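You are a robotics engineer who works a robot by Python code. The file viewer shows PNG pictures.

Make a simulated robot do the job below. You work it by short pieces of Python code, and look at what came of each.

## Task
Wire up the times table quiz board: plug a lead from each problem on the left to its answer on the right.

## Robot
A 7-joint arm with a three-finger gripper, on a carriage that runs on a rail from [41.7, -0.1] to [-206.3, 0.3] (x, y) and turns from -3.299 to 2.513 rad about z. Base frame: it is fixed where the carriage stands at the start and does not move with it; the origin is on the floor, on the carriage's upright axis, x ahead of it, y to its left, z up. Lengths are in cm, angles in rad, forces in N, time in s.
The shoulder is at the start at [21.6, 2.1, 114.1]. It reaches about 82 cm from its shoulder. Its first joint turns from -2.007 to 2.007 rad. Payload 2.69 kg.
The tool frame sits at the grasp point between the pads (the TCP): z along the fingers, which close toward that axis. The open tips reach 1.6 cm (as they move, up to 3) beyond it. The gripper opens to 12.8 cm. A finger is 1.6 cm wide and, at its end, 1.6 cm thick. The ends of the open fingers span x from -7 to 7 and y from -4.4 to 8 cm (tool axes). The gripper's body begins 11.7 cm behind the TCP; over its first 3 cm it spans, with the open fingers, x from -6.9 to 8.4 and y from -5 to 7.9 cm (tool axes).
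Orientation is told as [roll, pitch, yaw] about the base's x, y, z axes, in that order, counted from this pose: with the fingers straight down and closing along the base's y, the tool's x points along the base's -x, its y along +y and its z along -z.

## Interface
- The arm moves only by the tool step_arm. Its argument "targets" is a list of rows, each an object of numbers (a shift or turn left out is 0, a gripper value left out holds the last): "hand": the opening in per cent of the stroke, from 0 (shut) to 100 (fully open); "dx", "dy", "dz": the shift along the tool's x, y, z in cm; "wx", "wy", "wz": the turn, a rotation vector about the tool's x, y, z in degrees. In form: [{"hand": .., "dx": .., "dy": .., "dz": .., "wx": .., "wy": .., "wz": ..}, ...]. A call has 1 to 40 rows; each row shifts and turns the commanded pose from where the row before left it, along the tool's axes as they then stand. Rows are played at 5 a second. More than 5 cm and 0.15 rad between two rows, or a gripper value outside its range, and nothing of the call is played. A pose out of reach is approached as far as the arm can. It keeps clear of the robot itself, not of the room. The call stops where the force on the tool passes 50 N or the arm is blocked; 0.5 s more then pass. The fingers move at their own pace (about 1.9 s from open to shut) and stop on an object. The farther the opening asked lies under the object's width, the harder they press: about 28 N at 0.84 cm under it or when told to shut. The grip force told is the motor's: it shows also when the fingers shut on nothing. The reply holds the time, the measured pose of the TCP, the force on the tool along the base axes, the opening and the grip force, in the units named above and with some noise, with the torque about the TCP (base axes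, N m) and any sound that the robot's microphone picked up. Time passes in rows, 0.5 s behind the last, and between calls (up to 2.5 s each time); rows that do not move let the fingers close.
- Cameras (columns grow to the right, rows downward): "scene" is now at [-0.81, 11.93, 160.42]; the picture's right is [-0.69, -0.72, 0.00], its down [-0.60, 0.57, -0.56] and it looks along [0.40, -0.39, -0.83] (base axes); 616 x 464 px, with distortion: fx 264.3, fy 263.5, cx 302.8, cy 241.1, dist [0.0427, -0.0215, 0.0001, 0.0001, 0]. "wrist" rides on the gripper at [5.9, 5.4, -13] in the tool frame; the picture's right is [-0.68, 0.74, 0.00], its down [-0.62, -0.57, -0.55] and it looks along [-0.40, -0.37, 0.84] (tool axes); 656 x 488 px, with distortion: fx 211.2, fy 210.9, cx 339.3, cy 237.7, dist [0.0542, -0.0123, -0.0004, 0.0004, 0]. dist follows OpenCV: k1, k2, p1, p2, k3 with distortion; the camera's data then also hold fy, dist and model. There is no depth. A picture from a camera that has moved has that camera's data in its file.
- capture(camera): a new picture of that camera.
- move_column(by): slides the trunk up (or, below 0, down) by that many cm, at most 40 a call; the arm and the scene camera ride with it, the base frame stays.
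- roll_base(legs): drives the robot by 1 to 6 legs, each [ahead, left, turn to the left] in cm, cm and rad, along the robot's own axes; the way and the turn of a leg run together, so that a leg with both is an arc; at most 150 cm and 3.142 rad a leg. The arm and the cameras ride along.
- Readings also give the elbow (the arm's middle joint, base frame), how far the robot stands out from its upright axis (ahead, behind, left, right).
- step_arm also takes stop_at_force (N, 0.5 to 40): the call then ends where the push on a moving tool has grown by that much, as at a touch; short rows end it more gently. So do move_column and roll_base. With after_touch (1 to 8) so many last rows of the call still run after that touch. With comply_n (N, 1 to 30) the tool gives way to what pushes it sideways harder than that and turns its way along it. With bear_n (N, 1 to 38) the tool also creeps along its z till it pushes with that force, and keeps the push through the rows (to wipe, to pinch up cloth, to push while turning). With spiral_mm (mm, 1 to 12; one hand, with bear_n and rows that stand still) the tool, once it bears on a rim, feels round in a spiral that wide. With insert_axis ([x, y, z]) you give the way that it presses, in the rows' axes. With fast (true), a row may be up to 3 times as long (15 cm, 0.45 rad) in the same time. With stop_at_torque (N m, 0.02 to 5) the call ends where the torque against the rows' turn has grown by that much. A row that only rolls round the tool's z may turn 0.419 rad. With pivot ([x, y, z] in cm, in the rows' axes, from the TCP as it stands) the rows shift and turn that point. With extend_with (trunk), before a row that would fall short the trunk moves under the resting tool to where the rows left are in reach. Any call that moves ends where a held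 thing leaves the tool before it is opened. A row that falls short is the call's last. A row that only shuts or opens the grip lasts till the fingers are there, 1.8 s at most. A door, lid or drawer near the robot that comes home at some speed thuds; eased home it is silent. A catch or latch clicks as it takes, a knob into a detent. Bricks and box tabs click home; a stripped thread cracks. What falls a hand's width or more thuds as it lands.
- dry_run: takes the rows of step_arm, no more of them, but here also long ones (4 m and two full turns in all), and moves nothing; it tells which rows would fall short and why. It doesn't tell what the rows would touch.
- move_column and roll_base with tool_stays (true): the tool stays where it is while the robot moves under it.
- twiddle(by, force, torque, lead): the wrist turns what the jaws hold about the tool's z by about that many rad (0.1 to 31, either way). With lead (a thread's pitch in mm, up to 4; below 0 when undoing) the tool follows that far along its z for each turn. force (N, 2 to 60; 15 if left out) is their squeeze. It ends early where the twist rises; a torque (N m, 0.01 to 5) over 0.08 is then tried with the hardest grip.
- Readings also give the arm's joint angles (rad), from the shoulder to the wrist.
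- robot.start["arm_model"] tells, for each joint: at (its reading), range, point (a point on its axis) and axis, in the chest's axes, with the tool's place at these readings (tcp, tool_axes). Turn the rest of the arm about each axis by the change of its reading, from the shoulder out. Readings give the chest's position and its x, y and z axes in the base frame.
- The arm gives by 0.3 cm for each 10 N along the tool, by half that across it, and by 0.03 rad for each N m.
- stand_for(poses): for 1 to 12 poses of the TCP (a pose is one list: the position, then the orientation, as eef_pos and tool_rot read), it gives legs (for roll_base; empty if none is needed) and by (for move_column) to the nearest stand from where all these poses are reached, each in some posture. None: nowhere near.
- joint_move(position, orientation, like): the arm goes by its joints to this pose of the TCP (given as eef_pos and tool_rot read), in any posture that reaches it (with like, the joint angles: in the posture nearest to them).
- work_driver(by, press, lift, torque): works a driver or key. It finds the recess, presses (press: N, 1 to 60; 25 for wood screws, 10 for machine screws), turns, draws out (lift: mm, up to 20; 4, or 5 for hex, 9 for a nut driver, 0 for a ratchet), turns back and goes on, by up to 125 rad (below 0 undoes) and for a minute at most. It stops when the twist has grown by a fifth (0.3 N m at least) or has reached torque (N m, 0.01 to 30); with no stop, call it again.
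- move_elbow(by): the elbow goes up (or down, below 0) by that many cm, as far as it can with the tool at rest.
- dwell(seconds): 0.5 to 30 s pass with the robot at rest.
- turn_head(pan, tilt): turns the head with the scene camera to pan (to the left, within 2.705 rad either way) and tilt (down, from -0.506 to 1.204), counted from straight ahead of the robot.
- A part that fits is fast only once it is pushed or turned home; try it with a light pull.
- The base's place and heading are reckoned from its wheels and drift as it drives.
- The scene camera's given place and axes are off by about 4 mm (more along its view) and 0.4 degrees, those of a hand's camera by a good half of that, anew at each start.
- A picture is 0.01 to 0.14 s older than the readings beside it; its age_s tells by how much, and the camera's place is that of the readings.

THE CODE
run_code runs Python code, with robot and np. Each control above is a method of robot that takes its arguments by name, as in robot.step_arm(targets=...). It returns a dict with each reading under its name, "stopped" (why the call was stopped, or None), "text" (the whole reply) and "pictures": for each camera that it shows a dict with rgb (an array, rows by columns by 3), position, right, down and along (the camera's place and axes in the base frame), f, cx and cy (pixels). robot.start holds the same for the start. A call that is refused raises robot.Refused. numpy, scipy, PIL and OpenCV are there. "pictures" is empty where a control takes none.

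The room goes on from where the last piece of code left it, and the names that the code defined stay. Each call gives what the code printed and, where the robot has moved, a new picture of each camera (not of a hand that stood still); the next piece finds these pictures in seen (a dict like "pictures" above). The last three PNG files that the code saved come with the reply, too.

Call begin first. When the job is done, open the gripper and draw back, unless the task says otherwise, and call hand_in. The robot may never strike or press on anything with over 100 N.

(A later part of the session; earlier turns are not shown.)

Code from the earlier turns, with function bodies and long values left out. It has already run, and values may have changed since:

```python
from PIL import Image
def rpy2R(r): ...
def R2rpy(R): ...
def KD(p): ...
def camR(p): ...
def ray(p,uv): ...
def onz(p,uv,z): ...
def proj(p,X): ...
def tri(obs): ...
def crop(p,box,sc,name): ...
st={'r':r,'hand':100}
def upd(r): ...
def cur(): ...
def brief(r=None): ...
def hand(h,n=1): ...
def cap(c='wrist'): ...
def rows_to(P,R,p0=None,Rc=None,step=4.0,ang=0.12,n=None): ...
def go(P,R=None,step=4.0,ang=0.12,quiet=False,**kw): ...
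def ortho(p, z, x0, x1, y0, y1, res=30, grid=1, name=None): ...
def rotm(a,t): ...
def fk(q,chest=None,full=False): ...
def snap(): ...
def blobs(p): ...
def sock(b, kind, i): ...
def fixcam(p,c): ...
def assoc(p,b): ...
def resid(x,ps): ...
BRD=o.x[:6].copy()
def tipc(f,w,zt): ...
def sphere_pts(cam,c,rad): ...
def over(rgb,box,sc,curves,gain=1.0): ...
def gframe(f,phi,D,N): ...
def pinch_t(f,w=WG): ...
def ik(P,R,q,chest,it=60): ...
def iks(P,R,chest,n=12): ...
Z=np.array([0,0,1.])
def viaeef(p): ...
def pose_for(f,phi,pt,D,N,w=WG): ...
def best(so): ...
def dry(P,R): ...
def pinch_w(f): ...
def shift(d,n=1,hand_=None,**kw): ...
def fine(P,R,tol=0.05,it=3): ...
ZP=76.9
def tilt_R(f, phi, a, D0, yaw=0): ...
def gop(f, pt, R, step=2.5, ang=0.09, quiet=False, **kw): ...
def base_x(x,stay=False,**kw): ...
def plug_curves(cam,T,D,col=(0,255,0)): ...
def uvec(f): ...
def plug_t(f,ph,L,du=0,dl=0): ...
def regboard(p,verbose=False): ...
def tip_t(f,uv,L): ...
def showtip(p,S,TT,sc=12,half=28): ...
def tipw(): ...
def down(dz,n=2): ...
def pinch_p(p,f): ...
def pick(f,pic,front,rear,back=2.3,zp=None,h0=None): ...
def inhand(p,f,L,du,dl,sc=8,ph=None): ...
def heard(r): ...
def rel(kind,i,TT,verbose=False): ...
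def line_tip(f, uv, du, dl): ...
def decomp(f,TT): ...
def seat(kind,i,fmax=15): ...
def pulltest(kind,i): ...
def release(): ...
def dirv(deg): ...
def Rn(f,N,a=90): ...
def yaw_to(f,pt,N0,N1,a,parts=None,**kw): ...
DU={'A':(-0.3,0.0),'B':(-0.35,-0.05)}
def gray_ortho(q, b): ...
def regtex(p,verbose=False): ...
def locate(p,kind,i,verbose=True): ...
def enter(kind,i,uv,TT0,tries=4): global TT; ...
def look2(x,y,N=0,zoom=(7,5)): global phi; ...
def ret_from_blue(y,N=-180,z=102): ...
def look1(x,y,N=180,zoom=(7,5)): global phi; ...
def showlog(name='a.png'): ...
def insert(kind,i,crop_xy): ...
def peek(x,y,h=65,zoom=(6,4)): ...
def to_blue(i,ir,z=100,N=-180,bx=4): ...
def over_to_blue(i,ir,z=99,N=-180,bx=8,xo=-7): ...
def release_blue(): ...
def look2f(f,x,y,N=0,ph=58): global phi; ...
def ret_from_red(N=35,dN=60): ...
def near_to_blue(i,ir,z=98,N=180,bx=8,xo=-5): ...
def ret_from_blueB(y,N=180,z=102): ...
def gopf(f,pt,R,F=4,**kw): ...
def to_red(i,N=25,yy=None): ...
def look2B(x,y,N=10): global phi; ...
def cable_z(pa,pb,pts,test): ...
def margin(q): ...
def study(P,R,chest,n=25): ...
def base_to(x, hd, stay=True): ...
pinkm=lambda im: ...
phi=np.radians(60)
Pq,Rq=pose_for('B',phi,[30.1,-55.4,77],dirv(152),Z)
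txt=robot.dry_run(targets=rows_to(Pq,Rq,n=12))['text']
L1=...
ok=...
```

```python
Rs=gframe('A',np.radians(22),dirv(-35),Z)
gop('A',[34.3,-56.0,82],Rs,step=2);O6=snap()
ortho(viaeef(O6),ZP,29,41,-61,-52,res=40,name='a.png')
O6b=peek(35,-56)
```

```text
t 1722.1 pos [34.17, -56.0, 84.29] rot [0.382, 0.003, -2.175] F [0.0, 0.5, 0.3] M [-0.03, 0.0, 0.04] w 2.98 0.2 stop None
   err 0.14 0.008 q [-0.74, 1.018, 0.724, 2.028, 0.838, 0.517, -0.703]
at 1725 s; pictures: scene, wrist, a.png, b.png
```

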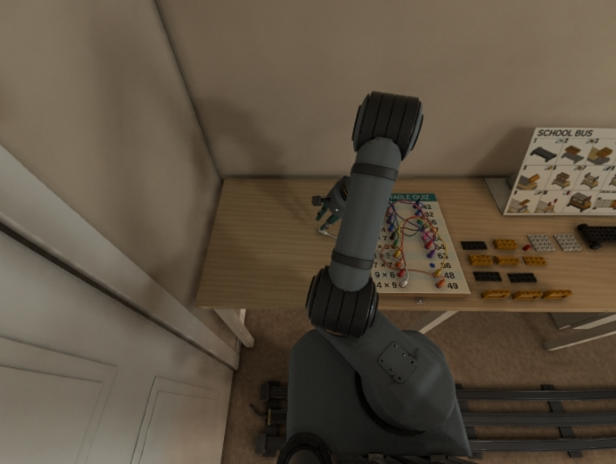

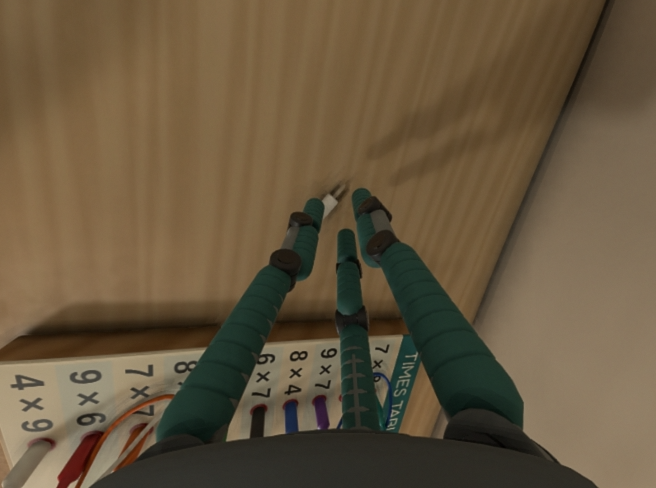

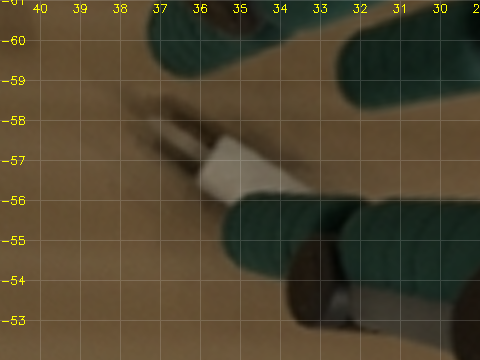

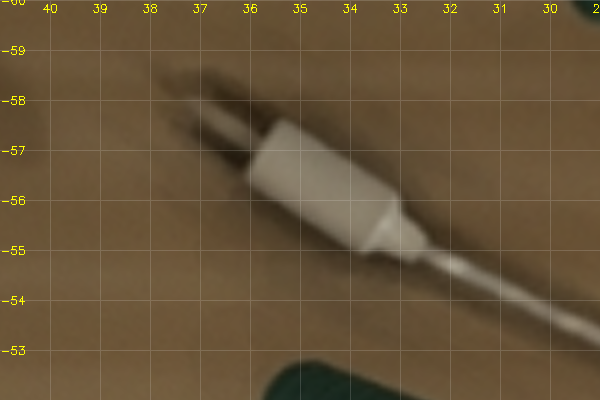

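```python
shift(np.array([34.2,-56.06,78.6])-(O6b['P']+O6b['R']@pinch_t('A')),4,stop_at_force=5)
shift([0,0,-1.1],5,stop_at_force=3);hand(17);r=shift([0,0,-0.8],11,stop_at_force=2.5);hand(9);brief();print(pinch_w('A'))
if 1.3<st['r']['gripper_width']<2.0 and st['r']['finger_force']>8:
    z0=pinch_w('A')[2];shift([0,0,1.0],3)
    gop('A',[39.2,-48.5,z0+1.0],rotm(Z,np.radians(14))@Rs,step=1.5,stop_at_force=4,quiet=True)
    gop('A',[42.0,-40,z0+1.0],rotm(Z,np.radians(28))@Rs,step=1.5,stop_at_force=4)
    shift([0,0,-1.3],10,stop_at_force=2.5);brief();hand(24);shift([0,0,6],4);hand(20)
    J2=look2f('A',41.7,-40,-5,58)
```

```text
t 1732.8 pos [34.04, -56.0, 79.32] rot [0.382, 0.001, -2.175] F [0.6, 0.0, -0.3] M [-0.02, 0.02, 0.07] w 1.75 15.9 stop None
[ 34.09 -56.03  76.92]
t 1741.8 pos [42.03, -40.05, 80.52] rot [0.387, 0.0, -1.692] F [-0.8, 0.0, -0.2] M [0.04, -0.03, 0.0] w 1.75 15.7 stop None
   err 0.22 0.003 q [-1.269, 1.543, 0.784, 2.241, 1.026, 0.487, -1.407]
t 1744.4 pos [41.82, -40.01, 79.37] rot [0.387, 0.0, -1.692] F [-0.5, -1.4, 0.2] M [0.02, -0.01, 0.01] w 1.75 15.9 stop stopped in row 10: the force on the tool changed by as much as was asked; the commanded pose now lies on the row's line, as far along as the tool got
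t 1749.4 pos [39.59, -39.79, 84.34] rot [1.016, -0.002, -1.659] F [-0.7, -0.2, -0.1] M [0.01, 0.04, -0.04] w 2.49 0.0 stop None
   err 0.18 0.004 q [-0.759, 1.513, 1.045, 2.19, 0.646, 1.126, -1.969]
at 1752 s; pictures: scene, wrist, b.png
```

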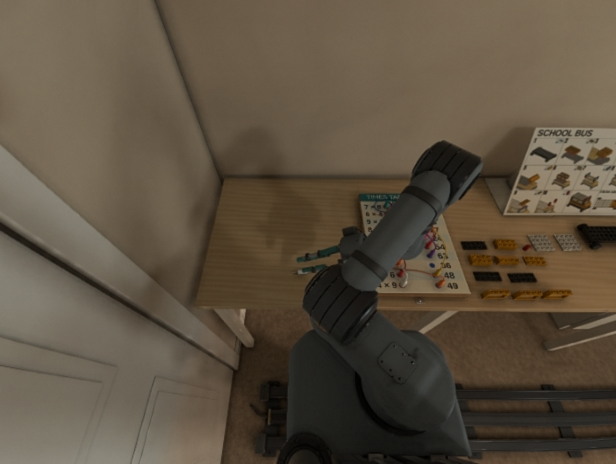

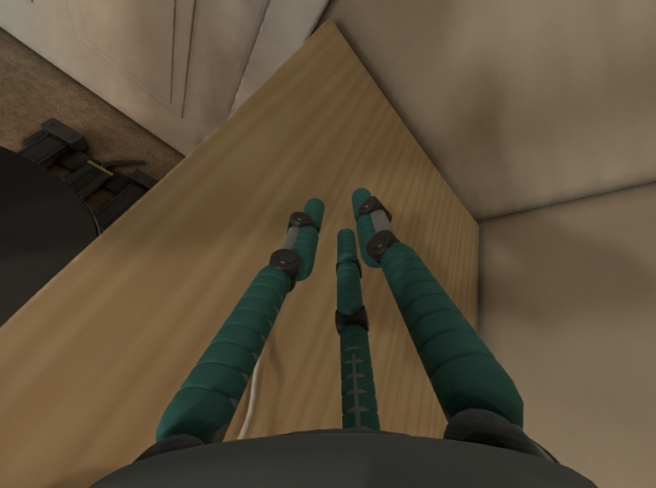

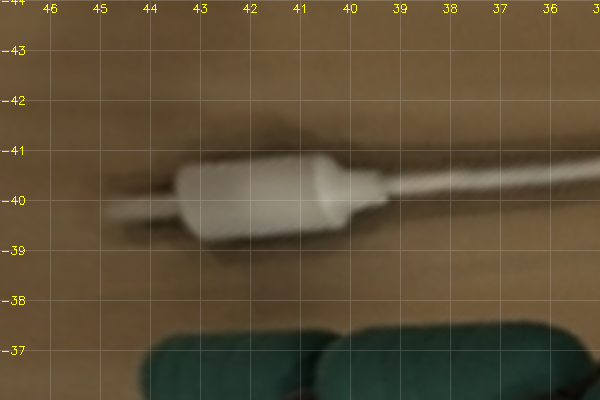

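```python
ok=pick('A',J2,(43.15,-39.95),(40.25,-40.2),back=2.35);print(ok)
if ok:
    gopf('A',[34,-41,89],Rn('A',5,40),F=6)
    H2=over_to_blue(7,8,z=100,xo=-6,bx=8);print(H2 is not None,st['r']['joint angles'])
    Image.fromarray(st['K']['rgb']).save('b.png')
```

```text
touch True [ 0.09 -0.13  0.21]
t 1764.7 pos [39.49, -40.4, 79.09] rot [1.015, 0.001, -1.488] F [0.8, -1.1, 0.3] M [0.0, -0.02, -0.05] w 1.71 26.0 stop None
t 1767.3 pos [39.61, -40.36, 84.01] rot [1.014, 0.002, -1.49] F [0.2, 0.3, 0.4] M [-0.01, 0.02, 0.0] w 1.71 26.0 stop None
True
base [8.37, -0.06, -1.57] [26.49, -40.48, 98.13] None [-1.185, 1.03, 0.188, 2.1, -0.274, 0.997, 0.326]
t 1805.3 pos [-1.85, -41.32, 86.51] rot [-0.559, 0.001, 1.568] F [-0.2, 0.2, -0.8] M [0.02, 0.01, 0.0] w 1.64 26.1 stop None
[-0.534, 1.51, 0.84, 1.738, 0.0, 1.255, 1.569]
True [-0.532, 1.508, 0.84, 1.738, -0.002, 1.257, 1.569]
at 1806 s; pictures: scene, wrist, a.png, b.png
```

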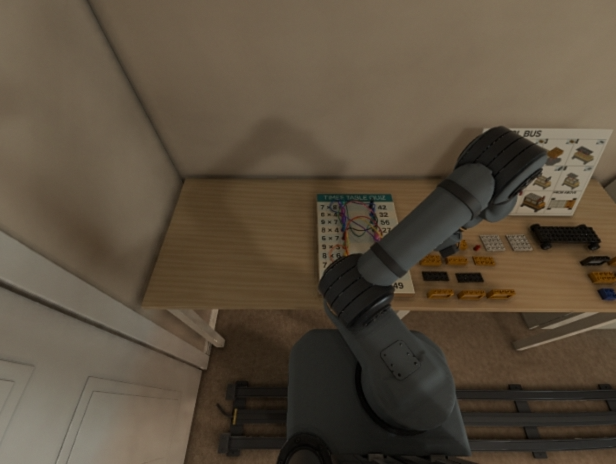

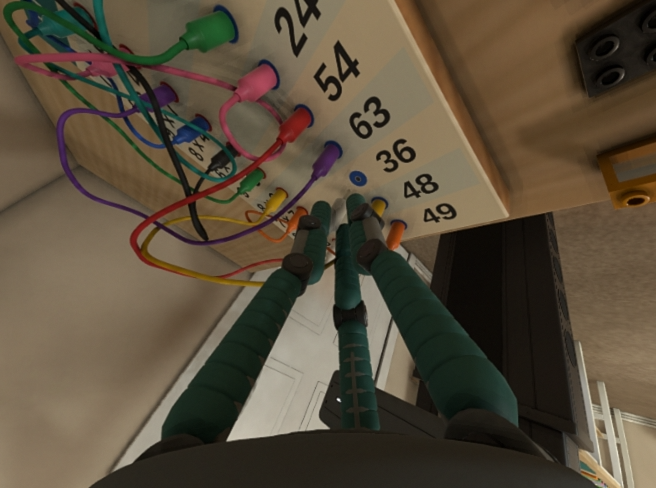

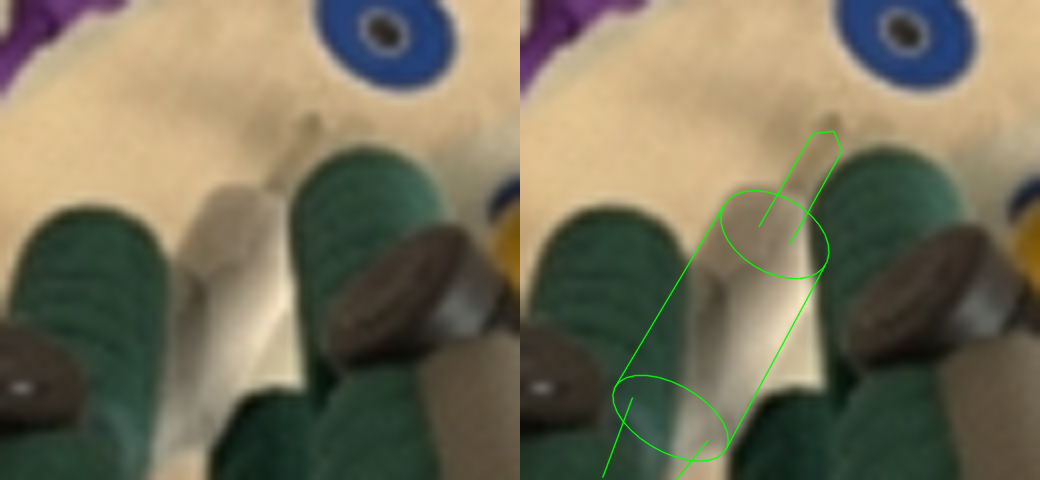

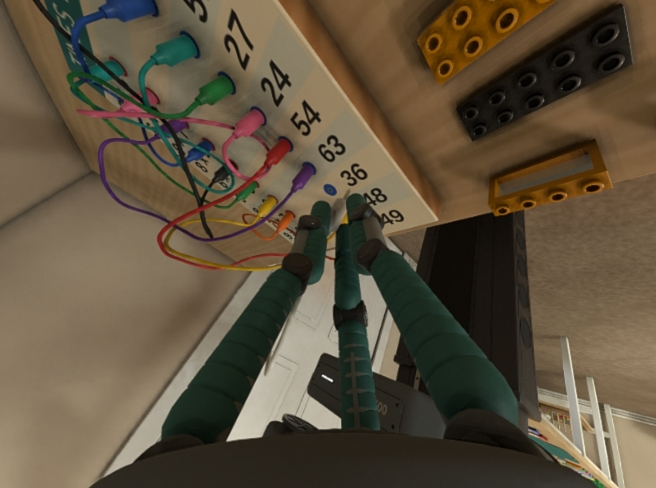

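```python
if insert('b',7,(313,117)):
    release_blue()
    gop('A',[-9,-43,90],Rn('A',-180,90),stop_at_force=4);hand(70);V1=snap()
    Image.fromarray(over(V1['rgb'],(110,0,510,300),3,[],1.3)).save('a.png')
```

```text
[ 4.29 -0.34 -0.08]
tex [-0.236, 0.228, 0.048, -0.001] 12 rms 0.1
try 0 aim [-0.08 -0.02  0.56] end [-0.06 -0.06 -0.48] stopped False [1.38, -0.61, 1.12] []
3.0 2.2 2.5 3.6 5.5 8.3 10.1 8.1* 10.9 
depth [-0.05 -0.08 -1.8 ] ['heard: snap'] [0.43, -0.77, 11.29] [-0.03, -0.21, -0.01]
pull [0.12, -0.06, -6.86] depth [-0.05 -0.07 -1.8 ]
inserted True
t 1835.3 pos [-8.36, -41.43, 88.89] rot [-0.559, 0.001, 1.571] F [0.1, -0.7, -0.5] M [0.0, -0.02, 0.0] w 2.95 0.0 stop None
t 1837.9 pos [-10.94, -43.03, 91.44] rot [-0.559, -0.008, 1.57] F [0.0, -0.3, -0.2] M [0.03, -0.02, 0.0] w 2.95 0.0 stop None
   err 0.04 0.008 q [-0.215, 1.25, 0.824, 1.497, -0.192, 1.581, 1.503]
at 1840 s; pictures: scene, wrist, a.png
```

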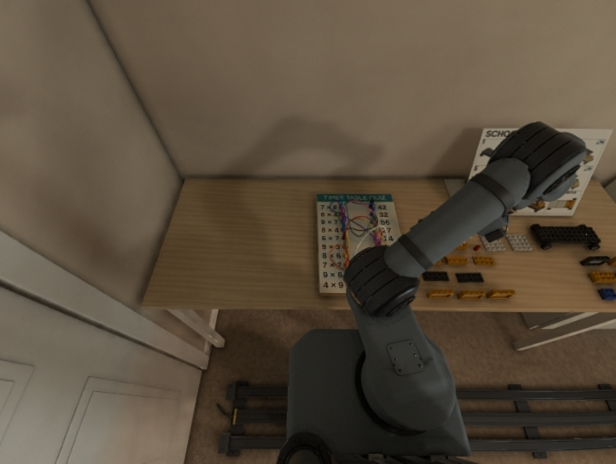

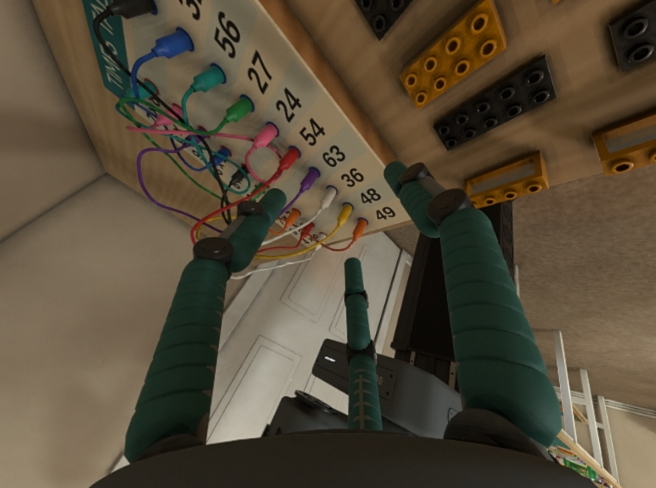

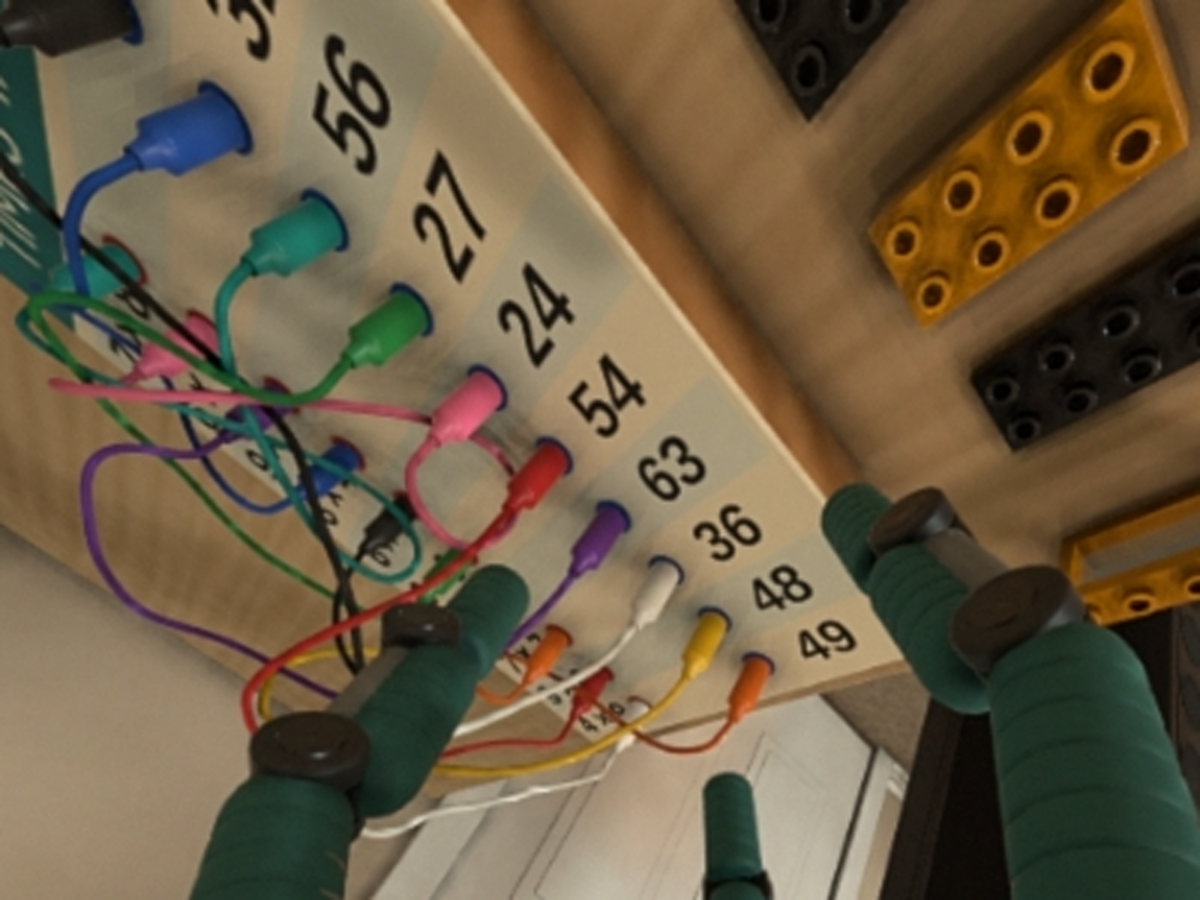

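```python
hand(22);ret_from_blue(-50,z=105);base_x(40)
phi=np.radians(60);gop('B',[34,-52,90],Rn('B',180,40),step=3,quiet=True);gop('B',[31,-57,84],Rn('B',165,0),step=3);hand(70);V2=snap()
def seated_overlay(p,kind):
    b,n=regtex(p,True);b=BRD if b is None else b
    return [c for i in range(10) for c in plug_curves(viaeef(p),sock(b,kind,i)-[0,0,1.8],-Z,(255,255,0)) if len(c[0])>5]
Image.fromarray(over(V2['rgb'],(190,0,380,260),4,[],1.4)).save('a.png')
Image.fromarray(np.hstack([over(V2['rgb'],(240,0,350,260),4,seated_overlay(V2,'r'),1.4),over(V1['rgb'],(110,0,390,260),4,seated_overlay(V1,'b'),1.4)])).save('b.png')
```

```text
t 1850.0 pos [2.76, -50.22, 107.16] rot [-0.005, -0.005, -1.917] F [-0.3, 0.0, 0.7] M [-0.02, 0.0, 0.02] w 2.83 0.1 stop None
   err 0.12 0.008 q [-0.386, 0.735, 0.169, 1.728, -0.431, 1.471, -0.429]
base [39.9, 0.13, -1.577] [34.47, -50.13, 107.1] None [-0.386, 0.737, 0.168, 1.73, -0.431, 1.473, -0.428]
t 1858.8 pos [32.5, -57.33, 85.9] rot [-0.718, 0.851, -1.12] F [-0.8, -0.2, -0.3] M [-0.01, 0.05, 0.06] w 2.83 0.2 stop None
   err 0.08 0.005 q [-0.494, 0.293, 1.264, 1.276, -1.414, 1.648, -0.517]
tex [-0.003, -0.001, 0.066, 0.003] 14 rms 0.07
tex [-0.112, 0.035, 0.106, 0.002] 15 rms 0.08
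at 1861 s; pictures: scene, wrist, a.png, b.png
```

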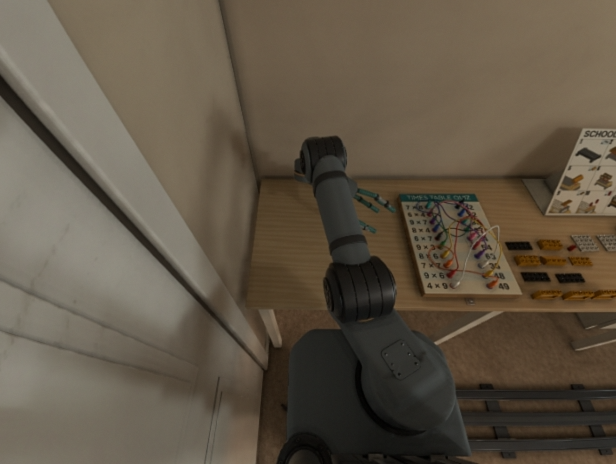

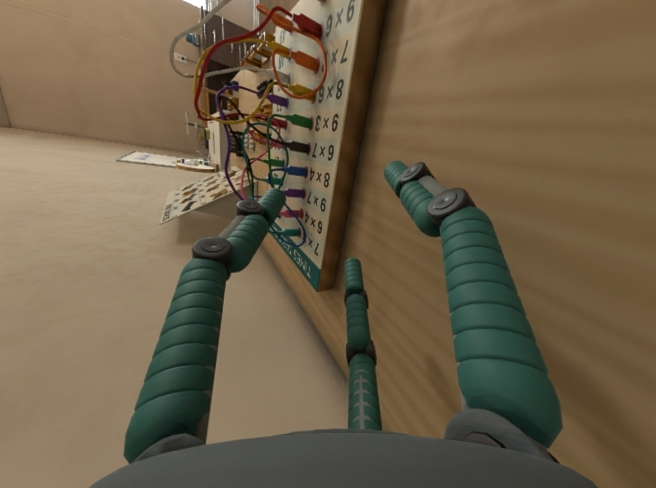

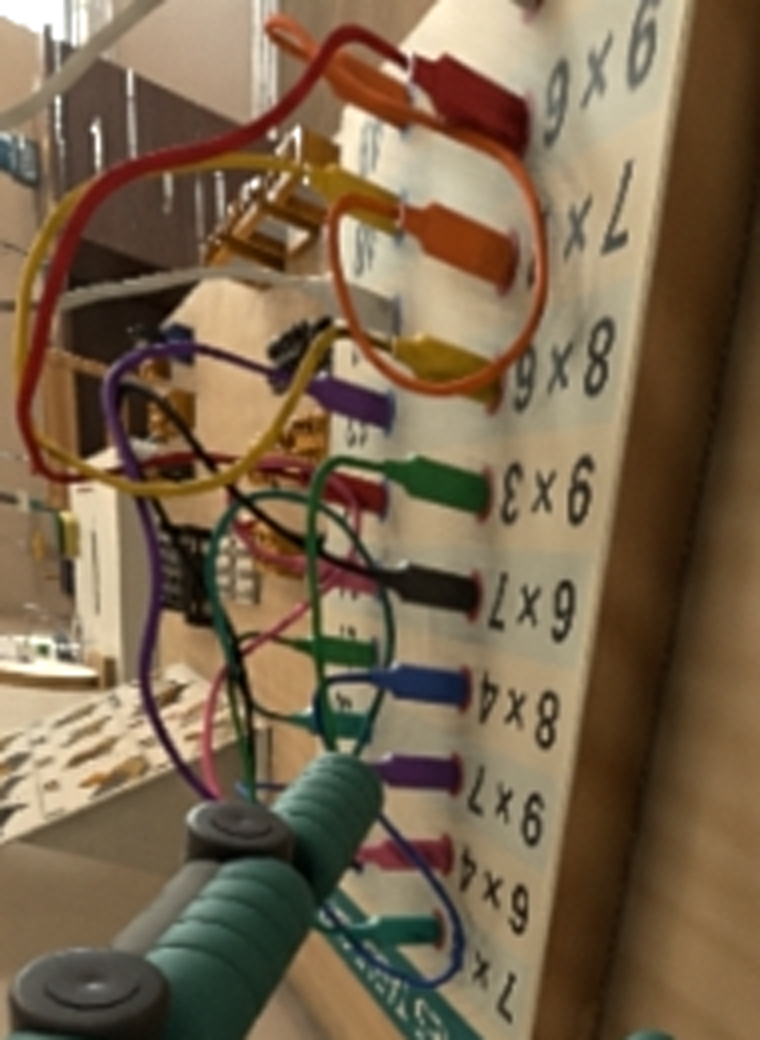

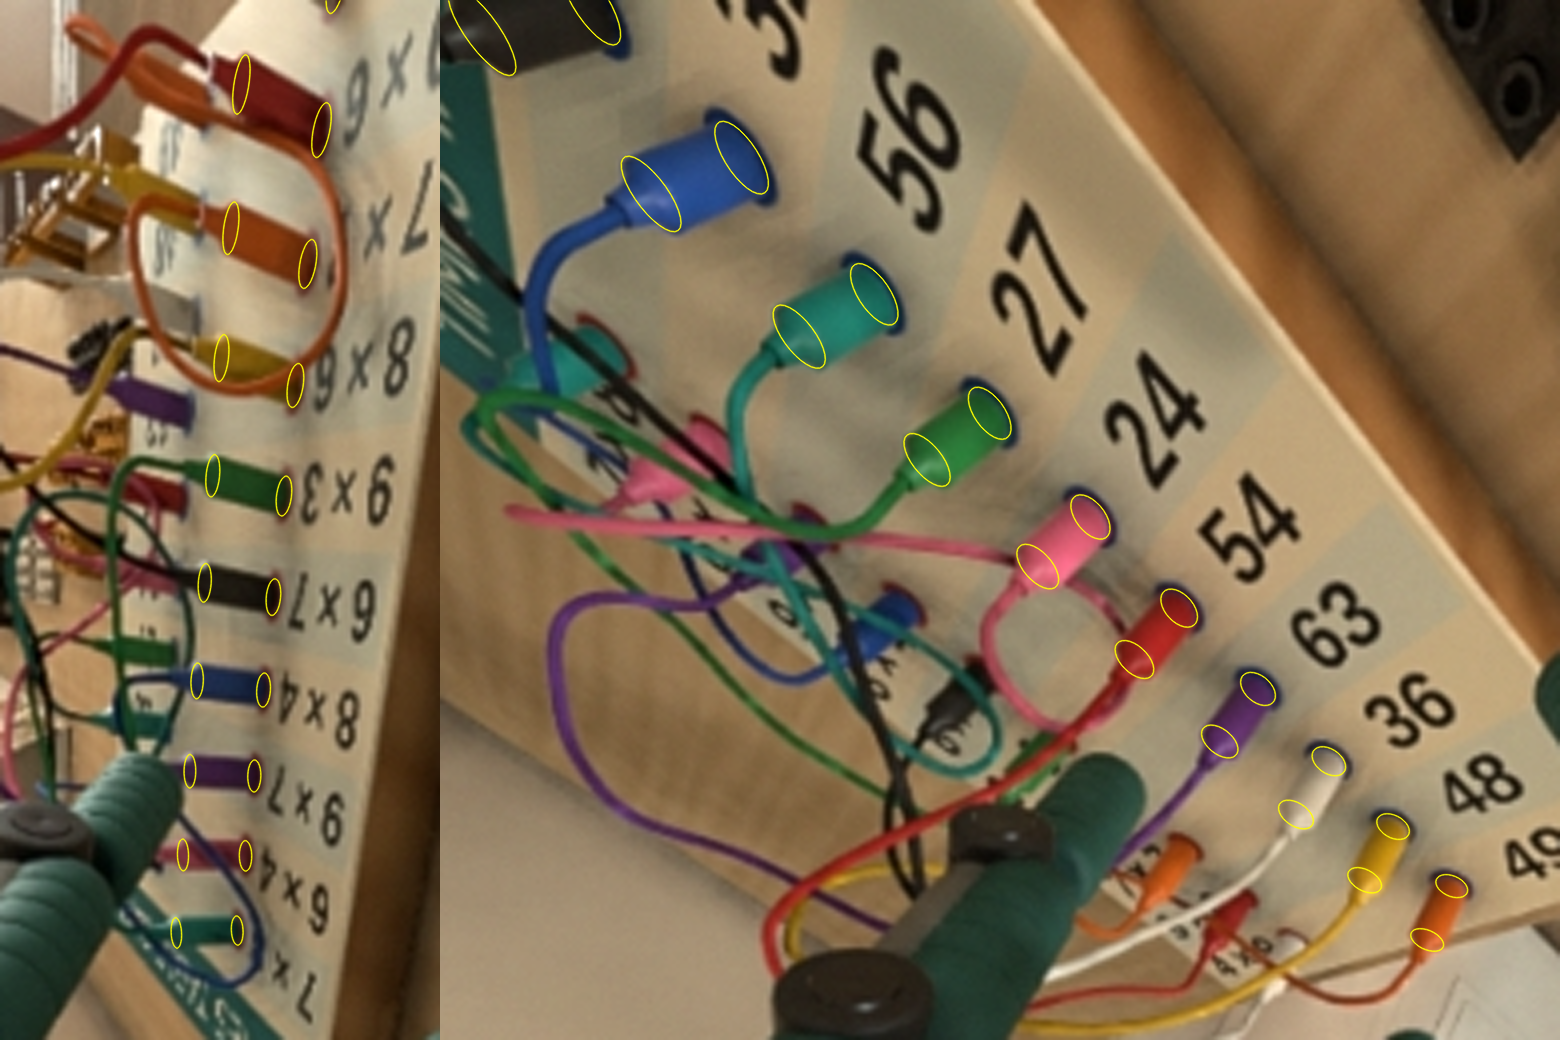

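```python
gop('B',[36,-45,96],Rn('B',175,40),step=3);hand(100);V3=snap()
go([42,-50,106],rpy2R([0,0,-0.6]),step=3);upd(robot.turn_head(pan=-0.45,tilt=0.95));upd(robot.dwell(seconds=3));brief()
Image.fromarray(over(V3['rgb'],(20,20,340,300),3,seated_overlay(V3,'r'),1.3)).save('a.png')
```

```text
t 1862.8 pos [35.92, -44.96, 98.58] rot [-0.184, 0.295, -0.632] F [-0.9, 0.3, -0.8] M [0.02, 0.01, 0.0] w 8.94 0.1 stop None
   err 0.18 0.01 q [-0.557, 0.661, 0.154, 2.238, -0.74, 0.932, -0.962]
t 1865.6 pos [41.84, -50.0, 105.81] rot [-0.003, -0.003, -0.601] F [0.6, -0.3, 0.0] M [0.01, 0.01, 0.03] w 12.75 0.0 stop None
   err 0.25 0.004 q [-0.38, 0.506, 0.112, 1.864, -0.389, 1.372, -1.489]
t 1869.9 pos [41.83, -50.0, 105.79] rot [-0.004, -0.004, -0.601] F [-0.2, -0.5, -0.8] M [0.0, 0.03, -0.03] w 12.75 0.0 stop None
tex [-0.111, 0.095, 0.126, 0.002] 21 rms 0.07
at 1870 s; pictures: scene, wrist, a.png
```

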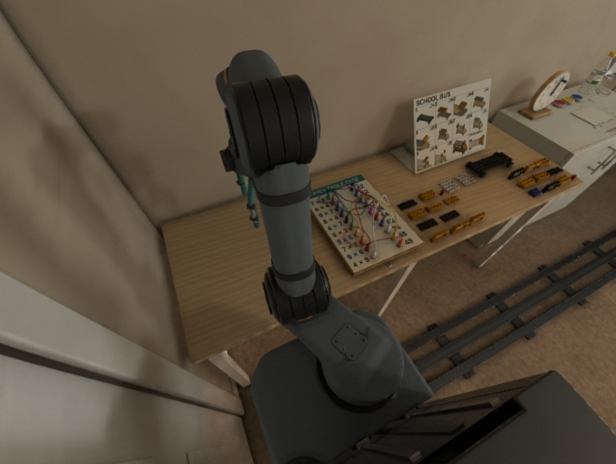

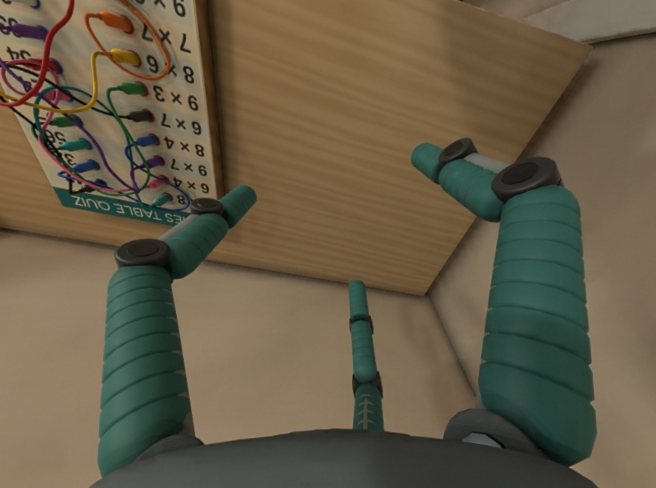

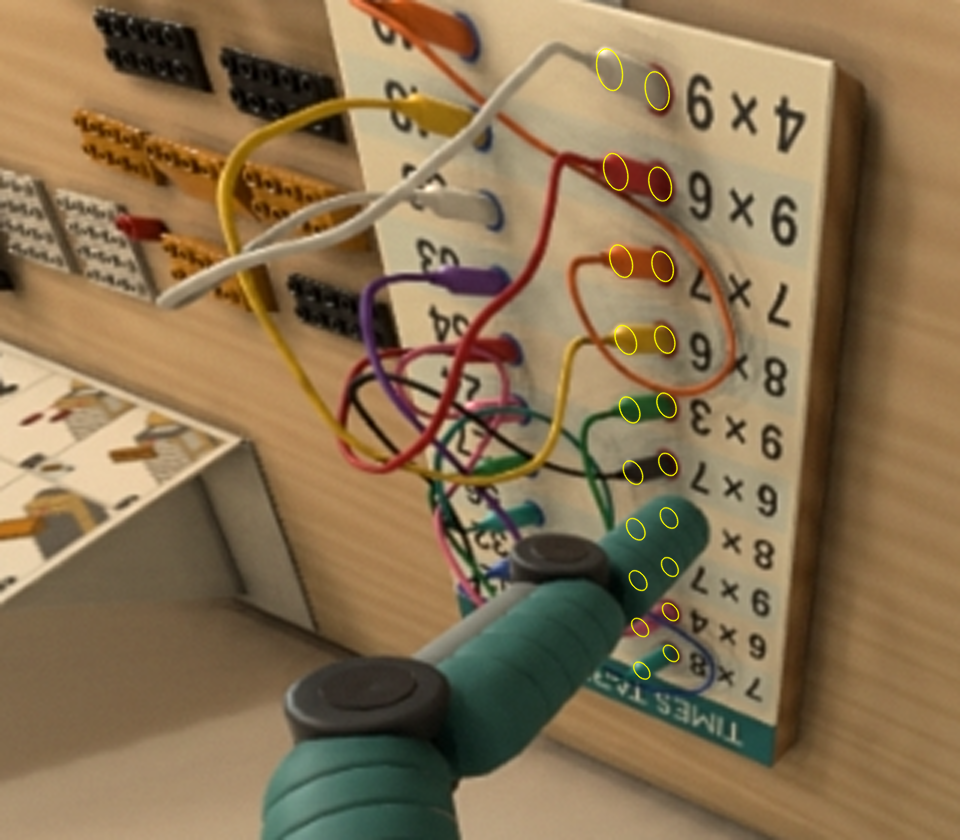

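Request:
hand_in()

```text
Handed in.
```

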